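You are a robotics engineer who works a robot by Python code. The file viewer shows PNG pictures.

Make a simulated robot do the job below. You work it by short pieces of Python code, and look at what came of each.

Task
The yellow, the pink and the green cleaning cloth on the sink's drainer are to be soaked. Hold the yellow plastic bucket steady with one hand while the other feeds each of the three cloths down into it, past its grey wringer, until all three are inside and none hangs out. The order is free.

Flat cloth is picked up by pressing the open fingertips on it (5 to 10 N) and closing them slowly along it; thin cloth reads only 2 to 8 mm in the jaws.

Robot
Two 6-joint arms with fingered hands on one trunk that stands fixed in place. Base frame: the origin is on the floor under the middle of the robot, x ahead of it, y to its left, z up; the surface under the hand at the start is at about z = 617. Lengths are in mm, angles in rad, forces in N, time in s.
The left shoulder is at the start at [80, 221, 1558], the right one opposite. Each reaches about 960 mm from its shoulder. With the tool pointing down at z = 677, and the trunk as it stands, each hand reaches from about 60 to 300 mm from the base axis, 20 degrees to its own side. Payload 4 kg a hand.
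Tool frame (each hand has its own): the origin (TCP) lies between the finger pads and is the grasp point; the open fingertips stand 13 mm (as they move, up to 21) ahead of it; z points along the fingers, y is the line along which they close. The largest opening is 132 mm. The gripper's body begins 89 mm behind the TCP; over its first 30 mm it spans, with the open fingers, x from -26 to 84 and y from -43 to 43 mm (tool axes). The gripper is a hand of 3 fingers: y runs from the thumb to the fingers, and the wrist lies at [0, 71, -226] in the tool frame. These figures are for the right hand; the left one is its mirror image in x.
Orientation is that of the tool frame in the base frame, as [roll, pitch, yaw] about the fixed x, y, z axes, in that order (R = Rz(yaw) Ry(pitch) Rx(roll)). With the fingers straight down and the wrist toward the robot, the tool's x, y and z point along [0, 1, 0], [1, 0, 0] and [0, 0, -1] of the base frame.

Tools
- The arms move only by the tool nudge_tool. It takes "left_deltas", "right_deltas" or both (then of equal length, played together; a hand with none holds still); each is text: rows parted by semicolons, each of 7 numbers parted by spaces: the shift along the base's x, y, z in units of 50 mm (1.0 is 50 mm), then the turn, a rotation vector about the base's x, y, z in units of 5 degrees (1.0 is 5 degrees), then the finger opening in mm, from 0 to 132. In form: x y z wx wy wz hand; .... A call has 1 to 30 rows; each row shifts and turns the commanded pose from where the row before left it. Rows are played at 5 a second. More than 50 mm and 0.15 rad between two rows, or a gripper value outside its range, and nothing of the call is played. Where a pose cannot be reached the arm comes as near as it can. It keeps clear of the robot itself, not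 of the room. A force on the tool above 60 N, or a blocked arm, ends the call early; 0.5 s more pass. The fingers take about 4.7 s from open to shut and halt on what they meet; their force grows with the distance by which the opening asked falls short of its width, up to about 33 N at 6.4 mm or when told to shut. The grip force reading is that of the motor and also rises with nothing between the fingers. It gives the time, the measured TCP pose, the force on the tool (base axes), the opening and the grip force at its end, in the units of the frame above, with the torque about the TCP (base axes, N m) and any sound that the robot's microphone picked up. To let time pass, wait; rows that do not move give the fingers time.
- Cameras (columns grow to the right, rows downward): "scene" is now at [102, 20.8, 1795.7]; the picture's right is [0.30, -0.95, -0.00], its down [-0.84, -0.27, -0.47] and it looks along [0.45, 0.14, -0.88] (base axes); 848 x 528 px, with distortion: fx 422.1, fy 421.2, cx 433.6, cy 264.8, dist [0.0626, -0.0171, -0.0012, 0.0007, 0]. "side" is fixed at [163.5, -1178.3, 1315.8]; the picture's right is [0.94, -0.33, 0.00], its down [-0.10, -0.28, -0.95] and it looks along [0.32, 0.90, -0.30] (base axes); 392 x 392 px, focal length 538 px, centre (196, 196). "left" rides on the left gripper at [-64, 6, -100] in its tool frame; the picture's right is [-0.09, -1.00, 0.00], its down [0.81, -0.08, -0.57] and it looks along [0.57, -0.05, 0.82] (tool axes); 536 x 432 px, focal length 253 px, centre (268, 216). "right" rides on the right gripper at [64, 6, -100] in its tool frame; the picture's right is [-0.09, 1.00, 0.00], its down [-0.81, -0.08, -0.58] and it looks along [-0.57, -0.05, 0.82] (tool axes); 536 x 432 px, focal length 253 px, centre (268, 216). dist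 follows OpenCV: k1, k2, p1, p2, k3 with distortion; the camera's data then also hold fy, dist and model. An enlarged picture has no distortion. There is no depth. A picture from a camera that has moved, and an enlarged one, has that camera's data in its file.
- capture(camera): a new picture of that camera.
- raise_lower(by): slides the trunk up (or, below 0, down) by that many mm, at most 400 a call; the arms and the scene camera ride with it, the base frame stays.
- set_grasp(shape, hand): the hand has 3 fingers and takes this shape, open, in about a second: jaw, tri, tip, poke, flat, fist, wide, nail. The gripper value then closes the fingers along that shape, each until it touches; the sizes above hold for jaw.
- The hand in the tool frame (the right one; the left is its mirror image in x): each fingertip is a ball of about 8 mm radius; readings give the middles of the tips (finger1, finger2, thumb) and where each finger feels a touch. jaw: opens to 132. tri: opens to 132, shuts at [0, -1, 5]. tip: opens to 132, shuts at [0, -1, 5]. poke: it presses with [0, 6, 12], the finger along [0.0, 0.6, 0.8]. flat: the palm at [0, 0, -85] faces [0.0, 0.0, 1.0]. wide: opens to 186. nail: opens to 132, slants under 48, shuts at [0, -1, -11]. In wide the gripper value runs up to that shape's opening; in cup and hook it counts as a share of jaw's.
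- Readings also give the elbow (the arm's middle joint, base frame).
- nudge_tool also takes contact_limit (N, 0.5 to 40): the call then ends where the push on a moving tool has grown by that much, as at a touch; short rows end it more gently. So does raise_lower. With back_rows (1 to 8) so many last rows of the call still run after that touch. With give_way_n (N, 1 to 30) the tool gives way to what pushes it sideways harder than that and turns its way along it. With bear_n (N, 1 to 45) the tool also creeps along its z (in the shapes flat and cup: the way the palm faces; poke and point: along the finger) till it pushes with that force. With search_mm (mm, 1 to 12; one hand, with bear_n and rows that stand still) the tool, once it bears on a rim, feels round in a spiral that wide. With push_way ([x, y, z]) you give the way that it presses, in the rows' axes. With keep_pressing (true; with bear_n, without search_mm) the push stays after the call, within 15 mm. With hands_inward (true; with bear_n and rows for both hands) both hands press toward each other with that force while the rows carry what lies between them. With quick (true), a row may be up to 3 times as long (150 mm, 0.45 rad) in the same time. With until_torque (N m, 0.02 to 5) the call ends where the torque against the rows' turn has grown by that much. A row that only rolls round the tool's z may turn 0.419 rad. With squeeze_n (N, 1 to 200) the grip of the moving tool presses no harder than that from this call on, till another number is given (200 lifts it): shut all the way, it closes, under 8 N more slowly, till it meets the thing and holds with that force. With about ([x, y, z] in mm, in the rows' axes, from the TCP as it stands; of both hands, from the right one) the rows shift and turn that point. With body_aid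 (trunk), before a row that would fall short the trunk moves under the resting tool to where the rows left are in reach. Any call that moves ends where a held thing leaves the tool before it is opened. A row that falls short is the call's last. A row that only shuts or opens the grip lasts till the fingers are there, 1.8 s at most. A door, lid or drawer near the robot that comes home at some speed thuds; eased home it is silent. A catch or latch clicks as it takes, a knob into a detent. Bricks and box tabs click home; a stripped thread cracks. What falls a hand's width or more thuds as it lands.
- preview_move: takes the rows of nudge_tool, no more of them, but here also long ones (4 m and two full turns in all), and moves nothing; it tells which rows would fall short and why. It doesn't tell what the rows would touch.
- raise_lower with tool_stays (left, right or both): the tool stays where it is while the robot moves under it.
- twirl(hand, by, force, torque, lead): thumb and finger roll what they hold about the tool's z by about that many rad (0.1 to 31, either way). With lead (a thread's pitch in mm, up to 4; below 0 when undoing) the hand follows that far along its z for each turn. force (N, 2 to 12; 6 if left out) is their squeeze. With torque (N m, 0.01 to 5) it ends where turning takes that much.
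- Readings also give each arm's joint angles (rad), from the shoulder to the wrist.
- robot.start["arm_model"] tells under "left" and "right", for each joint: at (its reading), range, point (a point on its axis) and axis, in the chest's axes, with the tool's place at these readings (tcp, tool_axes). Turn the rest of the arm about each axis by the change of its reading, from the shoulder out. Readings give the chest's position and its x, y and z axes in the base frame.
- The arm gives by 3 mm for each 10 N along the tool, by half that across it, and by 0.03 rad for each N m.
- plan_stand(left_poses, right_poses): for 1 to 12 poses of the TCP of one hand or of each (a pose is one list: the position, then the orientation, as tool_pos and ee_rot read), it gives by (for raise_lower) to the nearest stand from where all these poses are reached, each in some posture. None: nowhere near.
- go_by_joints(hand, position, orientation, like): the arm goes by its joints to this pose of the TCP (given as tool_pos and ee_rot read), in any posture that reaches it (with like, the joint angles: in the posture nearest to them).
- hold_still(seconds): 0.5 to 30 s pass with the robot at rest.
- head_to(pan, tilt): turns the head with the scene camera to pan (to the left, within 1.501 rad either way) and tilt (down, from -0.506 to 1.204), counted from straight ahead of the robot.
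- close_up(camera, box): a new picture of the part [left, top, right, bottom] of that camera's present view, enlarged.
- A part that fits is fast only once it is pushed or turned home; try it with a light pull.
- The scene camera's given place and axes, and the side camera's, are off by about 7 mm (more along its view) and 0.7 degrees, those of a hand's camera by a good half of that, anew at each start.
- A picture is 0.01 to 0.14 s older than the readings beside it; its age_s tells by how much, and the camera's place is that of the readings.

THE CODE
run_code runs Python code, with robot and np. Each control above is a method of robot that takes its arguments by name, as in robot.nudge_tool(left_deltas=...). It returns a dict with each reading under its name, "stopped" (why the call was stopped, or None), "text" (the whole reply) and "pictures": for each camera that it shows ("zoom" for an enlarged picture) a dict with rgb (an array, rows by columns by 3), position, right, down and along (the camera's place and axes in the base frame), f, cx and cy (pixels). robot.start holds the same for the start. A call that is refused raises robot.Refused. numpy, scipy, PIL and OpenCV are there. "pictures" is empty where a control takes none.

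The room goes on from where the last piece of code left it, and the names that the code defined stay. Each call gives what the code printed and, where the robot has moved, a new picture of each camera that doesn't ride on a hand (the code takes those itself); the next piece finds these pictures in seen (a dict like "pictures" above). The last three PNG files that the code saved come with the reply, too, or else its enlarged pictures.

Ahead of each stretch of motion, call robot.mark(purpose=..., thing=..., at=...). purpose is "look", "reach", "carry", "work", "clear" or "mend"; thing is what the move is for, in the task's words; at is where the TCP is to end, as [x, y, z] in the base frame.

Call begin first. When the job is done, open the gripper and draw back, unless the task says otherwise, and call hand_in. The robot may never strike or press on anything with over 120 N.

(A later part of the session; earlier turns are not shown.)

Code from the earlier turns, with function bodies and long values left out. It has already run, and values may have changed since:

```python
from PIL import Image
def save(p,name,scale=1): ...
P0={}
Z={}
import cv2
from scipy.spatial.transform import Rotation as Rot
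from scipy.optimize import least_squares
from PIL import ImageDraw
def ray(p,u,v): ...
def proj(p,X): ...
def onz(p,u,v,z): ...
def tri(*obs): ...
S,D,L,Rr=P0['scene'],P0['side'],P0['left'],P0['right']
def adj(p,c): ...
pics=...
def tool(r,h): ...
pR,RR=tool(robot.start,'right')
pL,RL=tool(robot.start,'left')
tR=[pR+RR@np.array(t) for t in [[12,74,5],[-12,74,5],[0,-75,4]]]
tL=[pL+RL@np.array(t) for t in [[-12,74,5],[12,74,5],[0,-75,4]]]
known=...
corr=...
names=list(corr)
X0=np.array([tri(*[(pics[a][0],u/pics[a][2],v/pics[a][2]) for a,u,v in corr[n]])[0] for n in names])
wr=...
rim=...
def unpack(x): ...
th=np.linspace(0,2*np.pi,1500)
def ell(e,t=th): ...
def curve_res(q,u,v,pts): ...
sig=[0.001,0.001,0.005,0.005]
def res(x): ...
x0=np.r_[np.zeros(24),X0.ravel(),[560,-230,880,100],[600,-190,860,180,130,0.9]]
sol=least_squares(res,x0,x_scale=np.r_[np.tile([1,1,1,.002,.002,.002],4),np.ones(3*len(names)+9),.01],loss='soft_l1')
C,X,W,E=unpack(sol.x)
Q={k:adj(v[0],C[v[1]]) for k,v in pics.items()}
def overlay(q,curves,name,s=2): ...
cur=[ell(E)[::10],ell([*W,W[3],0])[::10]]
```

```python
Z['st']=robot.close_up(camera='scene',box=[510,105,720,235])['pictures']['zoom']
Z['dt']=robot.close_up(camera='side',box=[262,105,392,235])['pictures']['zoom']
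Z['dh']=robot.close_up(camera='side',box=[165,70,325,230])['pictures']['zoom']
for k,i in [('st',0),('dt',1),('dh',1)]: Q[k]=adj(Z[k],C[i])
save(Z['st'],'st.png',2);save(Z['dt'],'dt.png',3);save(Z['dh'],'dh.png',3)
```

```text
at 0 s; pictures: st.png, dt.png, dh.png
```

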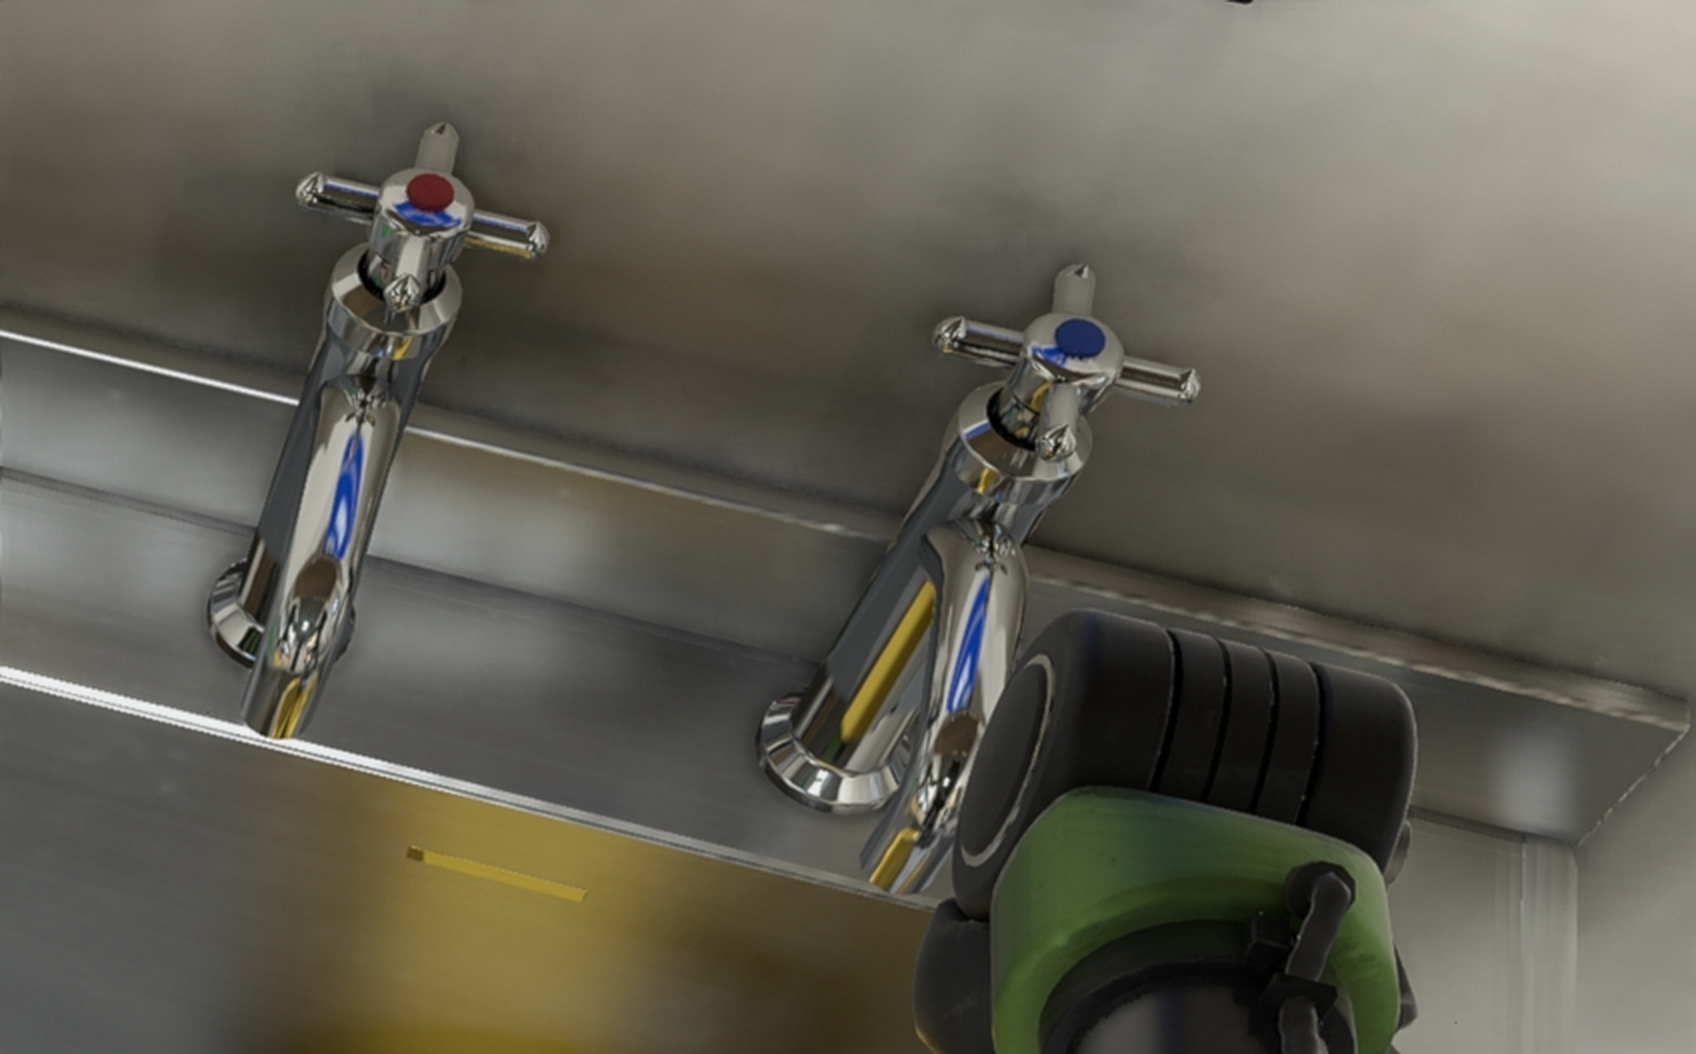

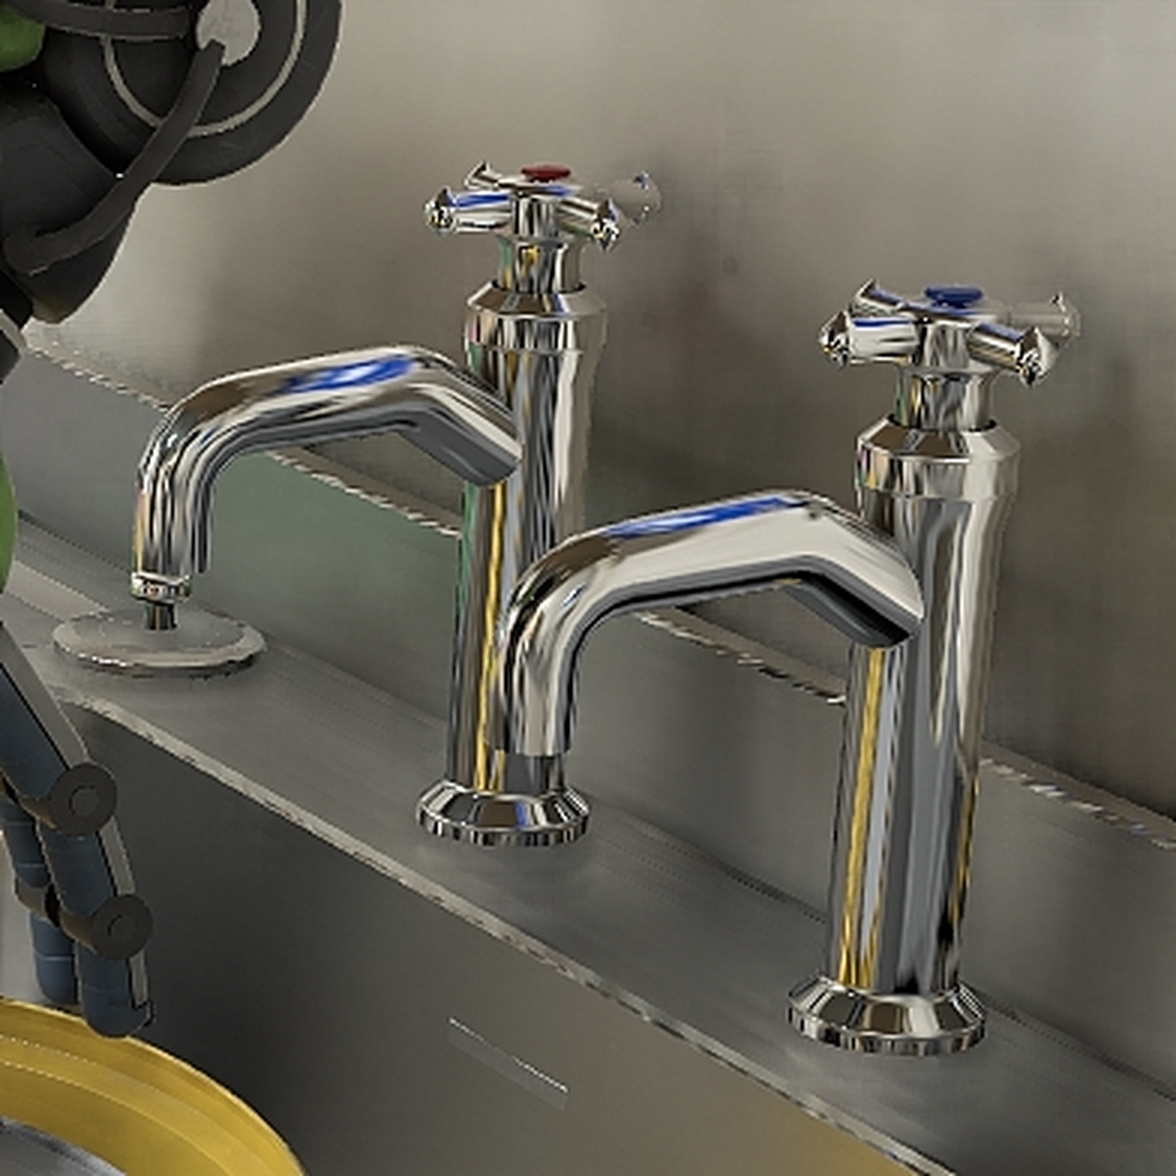

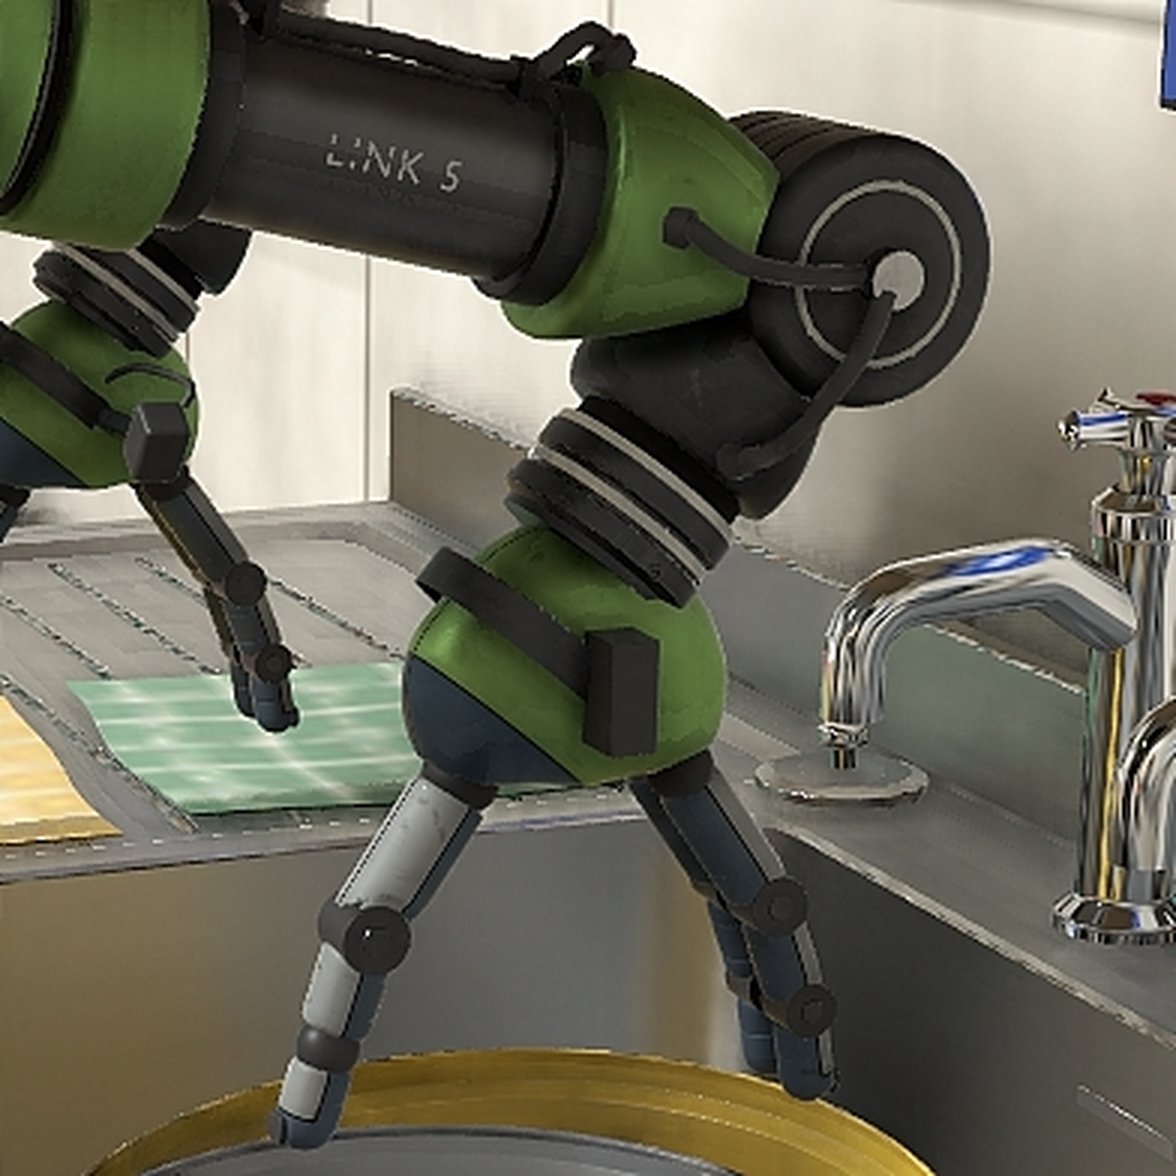

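```python
sc_={'st':2,'dt':3,'dh':3,'S':2,'sb':2,'sc':2,'db':3,'dc':1,'L':2,'R':2,'D':1}
def T(*o): return tri(*[(Q[a],u/sc_[a],v/sc_[a]) for a,u,v in o])
def OZ(a,u,v,z): return onz(Q[a],u/sc_[a],v/sc_[a],z)
print('red',T(('st',430,190),('dt',546,172)),'blue',T(('st',1080,337),('dt',953,296)))
print('spout1',T(('st',277,715),('dt',173,570)),'spout2',T(('st',897,868),('dt',531,748)))
print('green far',OZ('sc',1047,141,897),OZ('sc',1395,250,897))
print('pink right',OZ('L',460,708,897),OZ('L',811,743,897))
print('sink back edge',OZ('st',0,675,905),OZ('st',900,900,905),'right',OZ('sb',1388,200,905),'left',OZ('sc',1400,480,905),OZ('sc',1250,900,905),'front',OZ('sb',0,738,905),OZ('sb',1000,1045,905))
print('splash',T(('sc',0,0),('dh',390,390)) if 0 else T(('S',553,178),('dh',390,390)))
AM=robot.start['arm_model']
CH=np.array(robot.start['chest position']);CA=np.array(robot.start['chest axes']).T
def rod(a,t):
    a=np.array(a)/np.linalg.norm(a);K=np.array([[0,-a[2],a[1]],[a[2],0,-a[0]],[-a[1],a[0],0]]);return np.eye(3)+np.sin(t)*K+(1-np.cos(t))*K@K
IDX=[0,1,3,4,5,6]
def fk(h,q,dz=0):
    m=AM[h];R=CA.copy();t=CH+[0,0,dz];pts=[]
    for qi,i in zip(q,IDX):
        p=np.array(m['point'][i]);pts.append(R@p+t)
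        Ri=rod(m['axis'][i],qi-m['at'][i]);t=t+R@(p-Ri@p);R=R@Ri
    return R@np.array(m['tcp'])+t,R@np.array(m['tool_axes']).T,np.array(pts)
q0={h:np.array(AM[h]['at'])[IDX] for h in AM}
def ik(h,p,R,q=None,dz=0):
    if q is None:q=q0[h]
    f=lambda q:(lambda a:np.r_[a[0]-p,200*Rot.from_matrix(a[1]@R.T).as_rotvec()])(fk(h,q,dz))
    s=least_squares(f,q,method='lm');return s.x,np.linalg.norm(s.fun)
R0=np.array([[0,1,0],[1,0,0],[0,0,-1.]]).T
def ori(yaw=0,tilt=0,az=0):
    # fingers lean by tilt toward azimuth az; tool y at azimuth yaw
    a=np.radians(az)
    return rod([np.sin(a),-np.cos(a),0],np.radians(tilt))@rod([0,0,1],np.radians(yaw))@R0
print(fk('left',q0['left']))
def show(h,p,R,dz=0):
    q,e=ik(h,np.array(p,float),R,dz=dz);print(h,p,np.round(q,2).tolist(),round(e,1),'wrist',fk(h,q,dz)[2][4]);return q
for p in [[510,321,910],[760,320,910],[529,570,910]]:
    for yaw in [-90,-45,0,45,90,135]:
        print(yaw,end=' ');show('left',p,ori(yaw))
```

```text
red (array([ 900.4,  -35.7, 1086.3]), [0.0, 0.0]) blue (array([ 900.9, -215.2, 1085.7]), [0.4, 0.4])
spout1 (array([790. , -37.1, 984. ]), [0.1, 0.1]) spout2 (array([ 790.8, -216.6,  983.8]), [0.3, 0.3])
green far [874.  421.8 897. ] [858.6 204.6 897. ]
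pink right [625.7 448.9 897. ] [411.7 472.6 897. ]
sink back edge [844.3  46.  905. ] [ 845.3 -242.   905. ] right [ 779.6 -408.6  905. ] left [703.8 155.7 905. ] [454.4 154.8 905. ] front [366.3  93.2 905. ] [ 369.5 -287.1  905. ]
splash (array([935.8, 742.6, 961.8]), [1.7, 1.7])
(array([596.4, 220.4, 943.7]), array([[-0.,  1.,  0.],
       [ 1.,  0., -0.],
       [-0.,  0., -1.]]), array([[  79.5,  220.4, 1661.4],
       [  79.5,  220.4, 1557.8],
       [ 344.1,  220.4, 1289.5],
       [ 441. ,  220.4, 1226. ],
       [ 666.6,  220.4, 1169.4],
       [ 621.7,  220.4, 1115.7]]))
-90 left [510, 321, 910] [0.07, 0.15, 1.37, -0.7, -1.48, -1.59] 0.0 wrist [ 510.   250.3 1135.6]
-45 left [510, 321, 910] [0.1, 0.3, 1.16, -0.56, -1.89, -0.95] 0.0 wrist [ 560.   271.  1135.6]
0 left [510, 321, 910] [0.2, 0.39, 1.02, -0.15, -2.1, -0.23] 0.0 wrist [ 580.7  321.  1135.6]
45 left [510, 321, 910] [0.3, 0.37, 1.06, 0.34, -2.04, 0.54] 0.0 wrist [ 560.   371.  1135.6]
90 left [510, 321, 910] [0.38, 0.24, 1.25, 0.65, -1.74, 1.22] 0.0 wrist [ 510.   391.7 1135.6]
135 left [510, 321, 910] [0.38, 0.08, 1.45, 0.66, -1.28, 1.87] 0.0 wrist [ 460.   371.  1135.6]
-90 left [760, 320, 910] [0.06, 0.88, 0.21, -0.8, -1.0, -1.2] 58.7 wrist [ 678.6  254.6 1158.2]
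-45 left [760, 320, 910] [0.08, 0.91, 0.21, -0.51, -1.33, -0.68] 86.0 wrist [ 688.   268.4 1174.1]
0 left [760, 320, 910] [0.13, 0.92, 0.21, -0.09, -1.48, -0.11] 99.5 wrist [ 689.9  302.4 1183. ]
45 left [760, 320, 910] [0.19, 0.92, 0.21, 0.37, -1.41, 0.47] 93.1 wrist [ 681.2  338.7 1178.7]
90 left [760, 320, 910] [0.23, 0.89, 0.21, 0.72, -1.14, 1.01] 69.7 wrist [ 667.6  358.6 1164.3]
135 left [760, 320, 910] [0.22, 0.87, 0.21, 0.87, -0.74, 1.56] 40.3 wrist [ 658.8  351.2 1149.1]
-90 left [529, 570, 910] [0.56, 0.46, 0.92, -0.67, -1.07, -1.89] 0.0 wrist [ 529.   499.3 1135.6]
-45 left [529, 570, 910] [0.54, 0.78, 0.34, -0.69, -1.38, -1.1] 0.0 wrist [ 579.   520.  1135.6]
0 left [529, 570, 910] [0.59, 0.87, 0.21, -0.37, -1.59, -0.5] 23.4 wrist [ 571.8  552.7 1149.1]
45 left [529, 570, 910] [0.67, 0.87, 0.21, 0.07, -1.67, 0.1] 30.4 wrist [ 545.9  593.1 1153.6]
90 left [529, 570, 910] [0.75, 0.86, 0.21, 0.49, -1.53, 0.68] 17.2 wrist [ 512.3  623.2 1145.3]
135 left [529, 570, 910] [0.79, 0.63, 0.63, 0.72, -1.33, 1.37] 0.0 wrist [ 479.   620.  1135.6]
at 0 s; pictures: none, as the robot has not moved
```

```python
from scipy.spatial import cKDTree
from scipy.optimize import minimize
def seg(a,b,r,n): return [[*(np.array(a,float)+(np.array(b,float)-a)*s),r] for s in np.linspace(0,1,n)]
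def knuckle(base,tip,l1,l2,sg):
    base=np.array(base,float);tip=np.array(tip,float);d=np.linalg.norm(tip-base);u=(tip-base)/d
    a=(l1*l1-l2*l2+d*d)/(2*d);hh=np.sqrt(max(l1*l1-a*a,0));n=np.array([0,u[2],-u[1]])*sg
    return base+a*u+hh*n
def hand_sph(h,w):
    s=[];lab=[]
    def add(x,l): s.extend(x);lab.extend([l]*len(x))
    b=[0,-30,-88];t=[0,-9-w/2,4];k=knuckle(b,t,50,53.5,-1);add(seg(b,k,11,6)+seg(k,t,9,7)[1:-2],'thumb');add(seg(k,t,8,7)[-2:],'tip')
    for x in(-12,12):
        b=[x,30,-85];t=[x,8+w/2,5];k=knuckle(b,t,51.5,50,1);add(seg(b,k,10,6)+seg(k,t,9,7)[1:-2],'fing');add(seg(k,t,8,7)[-2:],'tip')
    add(seg([0,-17,-112],[0,17,-112],30,3),'body');add(seg([0,10,-148],[0,45,-192],34,4),'flange')
    add([[72,6,-110,20],[50,6,-112,12],[55,6,-130,12],[-32,6,-105,14]],'cam')
    s=np.array(s)
    if h=='left': s[:,0]*=-1
    return s,lab
def arm_sph(h,p,R,w,dz,q=None):
    s,lab=hand_sph(h,w);s=s.copy();s[:,:3]=s[:,:3]@R.T+p
    q,e=ik(h,np.array(p,float),R,q,dz);pts=fk(h,q,dz)[2]
    ax=np.cross(pts[4]-pts[3],pts[5]-pts[4]);ax/=np.linalg.norm(ax)
    ex=seg(pts[4]-22*ax,pts[4]+22*ax,42,3)+seg(pts[3],pts[4],44,8)+seg(pts[2],pts[3],58,4)+seg(pts[1],pts[2],60,8)
    return np.vstack([s,ex]),lab+['wrist']*3+['fore']*8+['elbow']*4+['upper']*8,q,e
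# floor edge of bucket
print([OZ('sb',u,v,625) for u,v in [(505,442),(580,428),(660,440),(720,465)]],[OZ('R',u,v,625) for u,v in [(692,60),(680,170),(390,20)]])
tt=np.linspace(0,2*np.pi,300)
bucket=np.vstack([ell([E[0],E[1],883,E[3]-k,E[4]-k,E[5]],tt) for k in(0,4,8)]+[ell([E[0],E[1],z,E[3]-11-(883-z)*.11,E[4]-11-(883-z)*.09,E[5]],tt) for z in np.arange(625,880,5)])
wring=np.vstack([ell([W[0],W[1],908,r,r,0],tt) for r in(105,110.6)]+[ell([W[0],W[1],z,106-(908-z)*.38,106-(908-z)*.38,0],tt) for z in np.arange(785,908,5)])
Xd=dict(zip(names,X));cl=[]
for a,b in[('A1','A2'),('B1','B2'),('C1','C2')]:
    m=(Xd[a]+Xd[b])/2;inn=np.r_[W[:2]-m[:2],0];inn/=np.linalg.norm(inn)
    cl+=[Xd[a]+(Xd[b]-Xd[a])*s+inn*k-[0,0,z] for s in np.linspace(0,1,12) for k in range(0,25,4) for z in(0,10,20)]
wring=np.vstack([wring,cl])
KB,KW=cKDTree(bucket),cKDTree(wring)
taps=[]
for y in(-37,-216):
    taps+=seg([790,y,990],[790,y,1012],12,4)+seg([790,y,1012],[805,y,1027],13,4)+seg([805,y,1027],[858,y,1030],14,8)+seg([858,y,1030],[900,y,1005],14,5)+seg([900,y,905],[900,y,1060],23,12)+[[900,y,1075,38]]
taps=np.array(taps)
sink=np.array([[x,y,905] for x in np.arange(330,945,6) for y in np.arange(-455,745,6) if not(368<x<845 and -408<y<155)]+[[936,y,z] for y in np.arange(-455,745,8) for z in np.arange(905,1400,8)])
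KS=cKDTree(sink)
def ss(a,la,b,lb=None):
    d=np.linalg.norm(a[:,None,:3]-b[None,:,:3],axis=2)-a[:,None,3]-b[None,:,3];i,j=np.unravel_index(d.argmin(),d.shape)
    return round(d.min()),la[i]+('-'+lb[j] if lb else '')
def kd(K,a,la,skip=()):
    d=K.query(a[:,:3])[0]-a[:,3];d[[l in skip for l in la]]=999;return round(d.min()),la[d.argmin()]
def rimpt(t,inset=6):
    t=np.radians(t);p=ell(E,np.array(t));tg=ell(E,np.array(t+1e-3))-p;tg/=np.linalg.norm(tg);n=np.array([tg[1],-tg[0],0]);return p-inset*n,n,tg
def hold_pose(t,lean,back,depth=14):
    p,n,tg=rimpt(t);R=np.array([tg,n,[0,0,-1]]).T
    R=rod(tg,-np.radians(back))@rod(n,np.radians(lean))@R
    return p-[0,0,depth],R
dz=-200
for t in(-60,-52,-45):
  for lean in(20,30,40):
    for back in(0,10,18):
        p,R=hold_pose(t,lean,back);a,la,q,e=arm_sph('right',p,R,36,dz)
        print(t,lean,back,p,np.round(q,2).tolist(),round(e),'wr',kd(KW,a,la),'tap',ss(a,la,taps),'b',kd(KB,a,la))
```

```text
[array([685.9, -93.6, 625. ]), array([ 706.6, -130.7,  625. ]), array([ 713. , -173.3,  625. ]), array([ 708.4, -206.7,  625. ])] [array([ 712.8, -156.2,  625. ]), array([ 709.5, -221.5,  625. ]), array([ 519. , -117.6,  625. ])]
-60 20 0 [ 734.2 -200.2  869.1] [0.09, 1.09, 0.21, 0.36, -1.88, 0.01] 28 wr (19, 'thumb') tap (13, 'body') b (12, 'tip')
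-60 20 10 [ 734.2 -200.2  869.1] [0.09, 1.09, 0.21, 0.33, -1.8, -0.05] 3 wr (15, 'thumb') tap (28, 'body') b (11, 'tip')
-60 20 18 [ 734.2 -200.2  869.1] [0.09, 0.83, 0.74, 0.33, -1.93, 0.0] 0 wr (10, 'thumb') tap (40, 'fing') b (9, 'tip')
-60 30 0 [ 734.2 -200.2  869.1] [0.14, 1.07, 0.21, 0.47, -1.88, -0.1] 30 wr (15, 'thumb') tap (21, 'cam') b (12, 'tip')
-60 30 10 [ 734.2 -200.2  869.1] [0.14, 1.07, 0.21, 0.44, -1.8, -0.18] 7 wr (11, 'thumb') tap (39, 'body') b (11, 'tip')
-60 30 18 [ 734.2 -200.2  869.1] [0.14, 0.85, 0.65, 0.44, -1.9, -0.15] 0 wr (6, 'thumb') tap (44, 'fing') b (9, 'tip')
-60 40 0 [ 734.2 -200.2  869.1] [0.19, 1.05, 0.21, 0.58, -1.88, -0.2] 35 wr (13, 'thumb') tap (21, 'cam') b (12, 'tip')
-60 40 10 [ 734.2 -200.2  869.1] [0.19, 1.04, 0.21, 0.54, -1.81, -0.31] 14 wr (8, 'thumb') tap (43, 'cam') b (11, 'tip')
-60 40 18 [ 734.2 -200.2  869.1] [0.19, 0.95, 0.39, 0.54, -1.81, -0.34] 0 wr (3, 'thumb') tap (49, 'fing') b (9, 'tip')
-52 20 0 [ 737.4 -177.   869.1] [0.05, 1.1, 0.21, 0.31, -1.88, -0.07] 35 wr (31, 'thumb') tap (-6, 'flange') b (12, 'tip')
-52 20 10 [ 737.4 -177.   869.1] [0.05, 1.09, 0.21, 0.29, -1.81, -0.12] 10 wr (26, 'thumb') tap (17, 'flange') b (11, 'tip')
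-52 20 18 [ 737.4 -177.   869.1] [0.05, 0.89, 0.62, 0.29, -1.9, -0.11] 0 wr (22, 'thumb') tap (32, 'body') b (9, 'tip')
-52 30 0 [ 737.4 -177.   869.1] [0.1, 1.08, 0.21, 0.42, -1.88, -0.16] 39 wr (27, 'thumb') tap (8, 'body') b (12, 'tip')
-52 30 10 [ 737.4 -177.   869.1] [0.1, 1.08, 0.21, 0.4, -1.81, -0.25] 16 wr (22, 'thumb') tap (22, 'body') b (11, 'tip')
-52 30 18 [ 737.4 -177.   869.1] [0.1, 0.97, 0.42, 0.4, -1.83, -0.27] 0 wr (18, 'thumb') tap (34, 'body') b (9, 'tip')
-52 40 0 [ 737.4 -177.   869.1] [0.14, 1.06, 0.21, 0.53, -1.89, -0.26] 45 wr (24, 'thumb') tap (21, 'cam') b (12, 'tip')
-52 40 10 [ 737.4 -177.   869.1] [0.15, 1.05, 0.21, 0.5, -1.81, -0.36] 24 wr (20, 'thumb') tap (31, 'body') b (11, 'tip')
-52 40 18 [ 737.4 -177.   869.1] [0.15, 1.04, 0.21, 0.49, -1.75, -0.45] 8 wr (15, 'thumb') tap (41, 'body') b (9, 'tip')
-45 20 0 [ 737.9 -157.2  869.1] [0.01, 1.1, 0.21, 0.26, -1.89, -0.14] 40 wr (39, 'thumb') tap (-18, 'flange') b (12, 'tip')
-45 20 10 [ 737.9 -157.2  869.1] [0.02, 1.1, 0.21, 0.25, -1.81, -0.2] 15 wr (35, 'thumb') tap (6, 'flange') b (11, 'tip')
-45 20 18 [ 737.9 -157.2  869.1] [0.02, 0.96, 0.49, 0.25, -1.86, -0.21] 0 wr (31, 'thumb') tap (27, 'flange') b (9, 'tip')
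-45 30 0 [ 737.9 -157.2  869.1] [0.06, 1.09, 0.21, 0.37, -1.89, -0.23] 45 wr (36, 'thumb') tap (-13, 'flange') b (12, 'tip')
-45 30 10 [ 737.9 -157.2  869.1] [0.07, 1.08, 0.21, 0.35, -1.81, -0.31] 22 wr (32, 'thumb') tap (7, 'flange') b (11, 'tip')
-45 30 18 [ 737.9 -157.2  869.1] [0.07, 1.07, 0.21, 0.35, -1.75, -0.38] 4 wr (27, 'thumb') tap (26, 'flange') b (9, 'tip')
-45 40 0 [ 737.9 -157.2  869.1] [0.1, 1.06, 0.21, 0.48, -1.9, -0.32] 53 wr (33, 'thumb') tap (6, 'flange') b (12, 'tip')
-45 40 10 [ 737.9 -157.2  869.1] [0.11, 1.06, 0.21, 0.46, -1.82, -0.42] 33 wr (29, 'thumb') tap (18, 'body') b (11, 'tip')
-45 40 18 [ 737.9 -157.2  869.1] [0.12, 1.05, 0.21, 0.45, -1.76, -0.51] 16 wr (24, 'body') tap (28, 'body') b (9, 'tip')
at 0 s; pictures: none, as the robot has not moved
```

```python
dz=-220
pH,RH=hold_pose(-59,30,10,17);aH,laH,qH,e=arm_sph('right',pH,RH,8,dz);print(pH,np.round(RH,2).tolist(),qH,e,kd(KW,aH,laH),ss(aH,laH,taps))
for yaw in(-90,-105,-125):
  for tilt in(0,10):
    for p in([645,-118,800],[645,-118,840],[645,-118,950],[645,-118,1090]):
        R=ori(yaw,tilt,-60);a,la,q,e=arm_sph('left',np.array(p,float),R,50,dz,q=np.array([-.5,.9,.8,-.7,-1.4,-1.3]))
        print(yaw,tilt,p,np.round(q,2).tolist(),round(e),'wr',kd(KW,a,la),'tap',ss(a,la,taps),'b',kd(KB,a,la),'R',ss(a,la,aH,laH))
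for p in [[510,321,910],[510,321,1090],[758,320,910],[758,320,1090],[530,570,910],[530,570,1090],[560,150,1090]]:
    q,e=ik('left',np.array(p,float),ori(-90),np.array([.1,.9,.8,-.7,-1.4,-1.3]),dz);print(p,np.round(q,2).tolist(),round(e))
def eul(R): return Rot.from_matrix(R).as_euler('xyz').tolist()
r=robot.plan_stand(left_poses=[[510,321,908,*eul(ori(-90))],[758,320,908,*eul(ori(-90))],[530,570,908,*eul(ori(-90))],[645,-118,830,*eul(ori(-115,10,-60))]],right_poses=[[*pH.tolist(),*eul(RH)]]);print(r['text'])
```

```text
[ 734.7 -197.3  866.1] [[0.07, 0.97, 0.24], [0.87, -0.18, 0.46], [0.49, 0.17, -0.85]] [ 0.1  1.1  0.2  0.4 -1.8 -0.2] 3.8709336571144197 (18, 'thumb') (37, 'body')
-90 0 [645, -118, 800] [-0.62, 1.04, 0.21, -0.55, -1.58, -0.86] 29 wr (10, 'cam') tap (108, 'flange') b (-1, 'thumb') R (24, 'flange-cam')
-90 0 [645, -118, 840] [-0.63, 1.09, 0.21, -0.55, -1.67, -0.89] 18 wr (11, 'fing') tap (109, 'flange') b (6, 'thumb') R (24, 'fing-thumb')
-90 0 [645, -118, 950] [-0.63, 1.14, 0.43, -0.6, -1.96, -1.06] 0 wr (38, 'tip') tap (118, 'fing') b (66, 'tip') R (23, 'wrist-fore')
-90 0 [645, -118, 1090] [-0.63, 1.2, 0.72, -0.72, -2.23, -1.31] 0 wr (171, 'tip') tap (144, 'tip') b (199, 'tip') R (72, 'fing-fore')
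-90 10 [645, -118, 800] [-0.6, 1.04, 0.21, -0.49, -1.51, -0.84] 5 wr (25, 'cam') tap (125, 'wrist') b (-7, 'thumb') R (46, 'fing-thumb')
-90 10 [645, -118, 840] [-0.6, 0.94, 0.52, -0.49, -1.71, -0.95] 0 wr (12, 'fing') tap (122, 'cam') b (-3, 'thumb') R (30, 'fing-thumb')
-90 10 [645, -118, 950] [-0.6, 0.91, 0.89, -0.55, -2.02, -1.13] 0 wr (41, 'tip') tap (121, 'cam') b (62, 'tip') R (40, 'fing-cam')
-90 10 [645, -118, 1090] [-0.6, 1.06, 1.03, -0.64, -2.25, -1.31] 0 wr (175, 'tip') tap (146, 'tip') b (194, 'tip') R (79, 'fing-fore')
-105 0 [645, -118, 800] [-0.64, 1.03, 0.21, -0.64, -1.48, -1.06] 19 wr (16, 'body') tap (120, 'flange') b (-2, 'thumb') R (36, 'flange-cam')
-105 0 [645, -118, 840] [-0.64, 1.09, 0.21, -0.64, -1.56, -1.1] 9 wr (8, 'fing') tap (117, 'body') b (4, 'thumb') R (32, 'wrist-fore')
-105 0 [645, -118, 950] [-0.64, 1.01, 0.69, -0.69, -1.91, -1.36] 0 wr (37, 'tip') tap (110, 'thumb') b (65, 'tip') R (21, 'wrist-fore')
-105 0 [645, -118, 1090] [-0.64, 1.12, 0.87, -0.78, -2.13, -1.58] 0 wr (171, 'tip') tap (141, 'tip') b (198, 'tip') R (72, 'fing-fore')
-105 10 [645, -118, 800] [-0.61, 0.9, 0.48, -0.58, -1.5, -1.1] 0 wr (25, 'body') tap (134, 'flange') b (-7, 'thumb') R (53, 'fing-thumb')
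-105 10 [645, -118, 840] [-0.61, 0.84, 0.71, -0.58, -1.65, -1.19] 0 wr (11, 'fing') tap (121, 'body') b (-4, 'thumb') R (39, 'fing-thumb')
-105 10 [645, -118, 950] [-0.61, 0.85, 1.01, -0.62, -1.91, -1.37] 0 wr (39, 'tip') tap (113, 'thumb') b (62, 'tip') R (43, 'wrist-elbow')
-105 10 [645, -118, 1090] [-0.61, 1.0, 1.14, -0.7, -2.13, -1.56] 0 wr (174, 'tip') tap (139, 'tip') b (194, 'tip') R (80, 'fing-fore')
-125 0 [645, -118, 800] [-0.65, 1.02, 0.21, -0.72, -1.32, -1.32] 5 wr (15, 'body') tap (128, 'body') b (-3, 'thumb') R (44, 'cam-thumb')
-125 0 [645, -118, 840] [-0.65, 0.93, 0.53, -0.7, -1.51, -1.47] 0 wr (9, 'fing') tap (114, 'body') b (4, 'thumb') R (36, 'wrist-fore')
-125 0 [645, -118, 950] [-0.65, 0.89, 0.91, -0.72, -1.77, -1.7] 0 wr (39, 'tip') tap (96, 'thumb') b (65, 'tip') R (22, 'wrist-elbow')
-125 0 [645, -118, 1090] [-0.65, 1.04, 1.05, -0.78, -1.98, -1.9] 0 wr (171, 'tip') tap (134, 'tip') b (198, 'tip') R (74, 'fing-fore')
-125 10 [645, -118, 800] [-0.62, 0.75, 0.75, -0.64, -1.4, -1.42] 0 wr (25, 'body') tap (131, 'body') b (-7, 'thumb') R (63, 'cam-thumb')
-125 10 [645, -118, 840] [-0.62, 0.73, 0.91, -0.63, -1.51, -1.5] 0 wr (11, 'fing') tap (117, 'body') b (-1, 'thumb') R (57, 'fing-thumb')
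-125 10 [645, -118, 950] [-0.62, 0.77, 1.16, -0.64, -1.74, -1.67] 0 wr (40, 'tip') tap (97, 'thumb') b (63, 'tip') R (40, 'wrist-elbow')
-125 10 [645, -118, 1090] [-0.62, 0.93, 1.27, -0.69, -1.96, -1.85] 0 wr (172, 'tip') tap (133, 'tip') b (196, 'tip') R (80, 'fing-fore')
[510, 321, 910] [0.07, 0.23, 1.91, -0.77, -1.96, -2.01] 0
[510, 321, 1090] [0.07, 0.55, 2.07, -0.99, -2.27, -2.44] 0
[758, 320, 910] [0.04, 1.0, 0.58, -0.7, -1.56, -1.61] 0
[758, 320, 1090] [0.04, 1.11, 0.89, -0.74, -1.87, -1.89] 0
[530, 570, 910] [0.55, 0.47, 1.54, -0.58, -1.6, -2.27] 0
[530, 570, 1090] [0.55, 0.72, 1.7, -0.62, -1.94, -2.5] 0
[560, 150, 1090] [-0.29, 0.67, 1.82, -1.09, -2.37, -2.15] 0
by: None
at 0 s; pictures: scene, side
```

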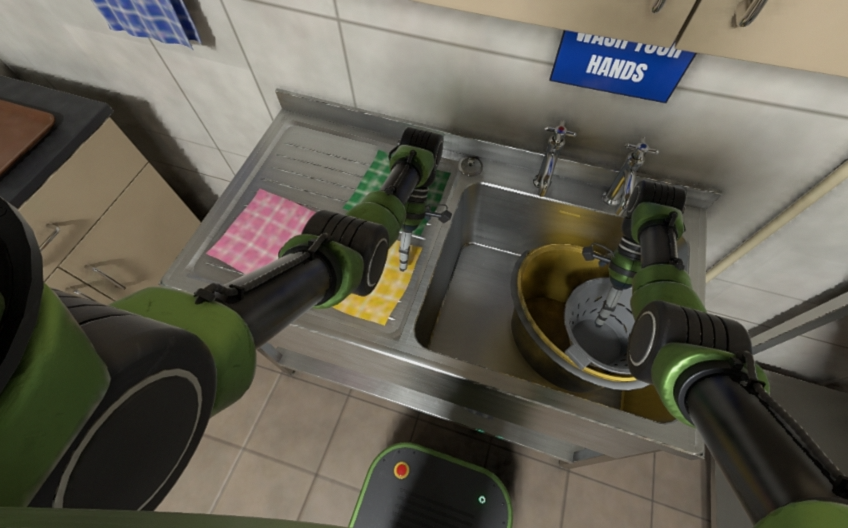

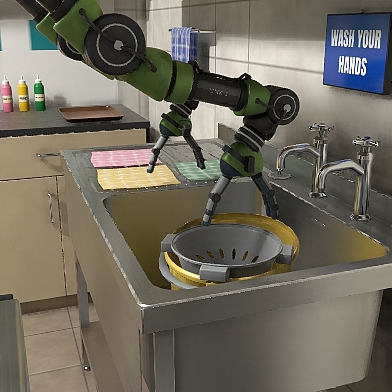

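```python
def P6(p,R): return [float(x) for x in p]+eul(R)
for nm,pp in [('y',P6([510,321,908],ori(-90))),('g',P6([758,320,908],ori(-90))),('g2',P6([748,320,908],ori(-100))),('p',P6([530,570,908],ori(-90))),('d',P6([645,-118,820],ori(-125,10,-35)))]:
    print(nm,robot.plan_stand(left_poses=[pp])['text'])
Fl=np.diag([-1,-1,1.])
for flip in(0,1):
 for t,lean,back in [(-59,30,15),(-57,25,20),(-55,25,25),(-55,30,25),(-59,20,15)]:
    p,R=hold_pose(t,lean,back,17)
    if flip:R=R@Fl
    print(flip,t,lean,back,robot.plan_stand(right_poses=[P6(p,R)])['text'])
    for dz in(-140,-180):
        a,la,q,e=arm_sph('right',p,R,36,dz,q=np.array([0,.7,.8,.3,-.8,2.8]) if flip else None)
        print('   ',dz,np.round(q,2).tolist(),round(e),'wr',kd(KW,a,la),'tap',ss(a,la,taps),'b',kd(KB,a,la),'s',kd(KS,a,la))
```

```text
y by: -100.0
g by: -400.0
g2 by: -400.0
p by: -200.0
d by: -500.0
0 -59 30 15 by: None
    -140 [0.13, 0.98, 0.21, 0.42, -1.62, -0.25] 15 wr (9, 'thumb') tap (44, 'body') b (10, 'tip') s (65, 'fing')
    -180 [0.14, 1.04, 0.21, 0.42, -1.71, -0.24] 3 wr (9, 'thumb') tap (44, 'body') b (10, 'tip') s (65, 'fing')
0 -57 25 20 by: None
    -140 [0.1, 0.99, 0.21, 0.35, -1.57, -0.23] 2 wr (11, 'thumb') tap (43, 'body') b (8, 'tip') s (67, 'fing')
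    -180 [0.1, 0.84, 0.62, 0.36, -1.83, -0.14] 0 wr (11, 'thumb') tap (43, 'body') b (8, 'tip') s (67, 'fing')
0 -55 25 25 by: -200.0
    -140 [0.09, 0.81, 0.56, 0.34, -1.66, -0.22] 0 wr (10, 'thumb') tap (48, 'fing') b (7, 'tip') s (70, 'fing')
    -180 [0.09, 0.76, 0.78, 0.35, -1.82, -0.17] 0 wr (10, 'thumb') tap (48, 'fing') b (7, 'tip') s (70, 'fing')
0 -55 30 25 by: None
    -140 [0.12, 0.87, 0.41, 0.4, -1.61, -0.33] 0 wr (8, 'thumb') tap (48, 'fing') b (7, 'tip') s (69, 'fing')
    -180 [0.12, 0.78, 0.71, 0.41, -1.8, -0.25] 0 wr (8, 'thumb') tap (48, 'fing') b (7, 'tip') s (69, 'fing')
0 -59 20 15 by: None
    -140 [0.08, 1.0, 0.21, 0.31, -1.62, -0.11] 9 wr (14, 'thumb') tap (35, 'body') b (10, 'tip') s (64, 'fing')
    -180 [0.08, 0.96, 0.42, 0.32, -1.8, -0.06] 0 wr (14, 'thumb') tap (35, 'body') b (10, 'tip') s (64, 'fing')
1 -59 30 15 by: -300.0
    -140 [0.12, 0.4, 1.13, 0.65, -0.59, 2.97] 0 wr (8, 'cam') tap (44, 'body') b (6, 'tip') s (65, 'thumb')
    -180 [0.12, 0.39, 1.26, 0.55, -0.69, 3.08] 0 wr (8, 'cam') tap (44, 'body') b (6, 'tip') s (54, 'elbow')
1 -57 25 20 by: -300.0
    -140 [0.09, 0.36, 1.19, 0.57, -0.51, 2.96] 0 wr (10, 'fing') tap (43, 'body') b (5, 'tip') s (68, 'thumb')
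    -180 [0.09, 0.35, 1.32, 0.48, -0.62, 3.07] 0 wr (10, 'fing') tap (43, 'body') b (5, 'tip') s (48, 'elbow')
1 -55 25 25 by: -300.0
    -140 [0.08, 0.33, 1.19, 0.74, -0.44, 2.76] 0 wr (8, 'fing') tap (46, 'thumb') b (3, 'tip') s (69, 'elbow')
    -180 [0.08, 0.32, 1.33, 0.59, -0.54, 2.93] 0 wr (8, 'fing') tap (46, 'thumb') b (3, 'tip') s (41, 'elbow')
1 -55 30 25 by: -300.0
    -140 [0.12, 0.35, 1.15, 0.96, -0.47, 2.59] 0 wr (7, 'fing') tap (47, 'thumb') b (3, 'tip') s (68, 'elbow')
    -180 [0.12, 0.33, 1.29, 0.79, -0.55, 2.79] 0 wr (7, 'fing') tap (47, 'thumb') b (3, 'tip') s (40, 'elbow')
1 -59 20 15 by: -300.0
    -140 [0.06, 0.39, 1.19, 0.28, -0.6, 3.21] 0 wr (12, 'fing') tap (35, 'body') b (7, 'tip') s (65, 'thumb')
    -180 [0.06, 0.39, 1.32, 0.24, -0.71, 3.26] 0 wr (12, 'fing') tap (35, 'body') b (7, 'tip') s (59, 'elbow')
at 0 s; pictures: scene, side
```

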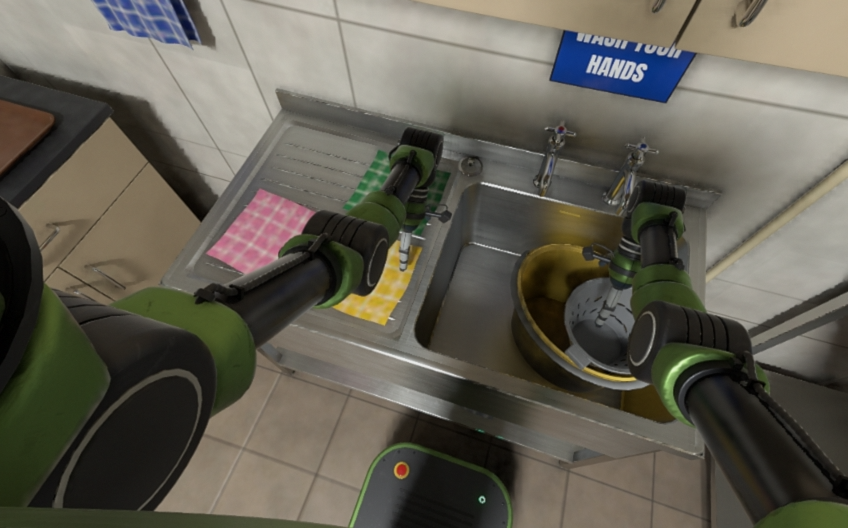

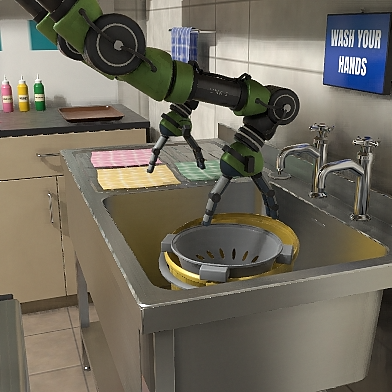

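```python
def rows_from(p0,Rs,seq):
    out=[];p=np.array(p0,float);R=Rs
    for pn,Rn,w in seq:
        d=(np.array(pn,float)-p)/50;rv=np.degrees(Rot.from_matrix(Rn@R.T).as_rotvec())/5
        out.append(' '.join('%.4f'%x for x in [*d,*rv])+' %.1f'%w);p=np.array(pn,float);R=Rn
    return '; '.join(out)
def qs(h,seq,dz,q=None):
    o=[]
    for p,R,w in seq:
        q,e=ik(h,np.array(p,float),R,q,dz);o.append((np.round(p).tolist(),np.round(q,2).tolist(),round(e)))
    return o
seq=[([510,321,930],ori(-90),132)]+[([x,321,908],ori(-90),132) for x in(600,620,640,660,680,700,720)]
print(robot.preview_move(left_deltas=rows_from(pL,RL,seq))['text']);print(*qs('left',seq,0),sep='\n')
seq=[([x,221,943],ori(0),132) for x in(590,580,560,540,520,500)]
print(robot.preview_move(left_deltas=rows_from(pL,RL,seq))['text']);print(*qs('left',seq,0),sep='\n')
```

```text
left hand would fall short: row 1, 6, 7, 8 (row 1: joint 5 at its end (1 is at the shoulder); short by 132.0 mm and 1.518 rad; the last pose is in reach with the trunk moved by -100.0 mm; with body_aid the robot looks for a place from which the rows are in reach)
left fingertips at the last pose, as now bent (base frame): [[706.0, 247.0, 903.0], [730.0, 247.0, 903.0], [719.0, 396.0, 904.0]]
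([510, 321, 930], [0.07, 0.14, 1.44, -0.7, -1.53, -1.63], 0)
([600, 321, 908], [0.06, 0.43, 0.95, -0.71, -1.39, -1.49], 0)
([620, 321, 908], [0.06, 0.51, 0.82, -0.72, -1.36, -1.46], 0)
([640, 321, 908], [0.05, 0.61, 0.65, -0.73, -1.3, -1.41], 0)
([660, 321, 908], [0.05, 0.78, 0.34, -0.76, -1.2, -1.3], 0)
([680, 321, 908], [0.05, 0.85, 0.21, -0.78, -1.12, -1.24], 11)
([700, 321, 908], [0.05, 0.86, 0.21, -0.79, -1.09, -1.23], 23)
([720, 321, 908], [0.06, 0.87, 0.21, -0.79, -1.06, -1.22], 35)
left hand would fall short: row 1, 2, 3, 4, 5, 6 (row 1: joint 5 at its end (1 is at the shoulder); short by 8.0 mm and 0.0 rad; no clear posture reaches the last pose from here; it does with the tool turned by [0.367, -0.367, 0.0] rad about the base axes; with body_aid the robot looks for a place from which the rows are in reach)
left fingertips at the last pose, as now bent (base frame): [[573.0, 209.0, 938.0], [573.0, 233.0, 938.0], [424.0, 221.0, 939.0]]
([590, 221, 943], [0.0, 0.65, 0.7, -0.0, -2.05, -0.0], 0)
([580, 221, 943], [0.0, 0.6, 0.79, -0.0, -2.08, -0.0], 0)
([560, 221, 943], [0.0, 0.51, 0.93, -0.0, -2.14, -0.0], 0)
([540, 221, 943], [0.0, 0.44, 1.05, -0.0, -2.19, -0.0], 0)
([520, 221, 943], [0.0, 0.37, 1.15, -0.0, -2.22, -0.0], 0)
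([500, 221, 943], [0.0, 0.31, 1.25, -0.0, -2.25, -0.0], 0)
at 0 s; pictures: scene, side
```

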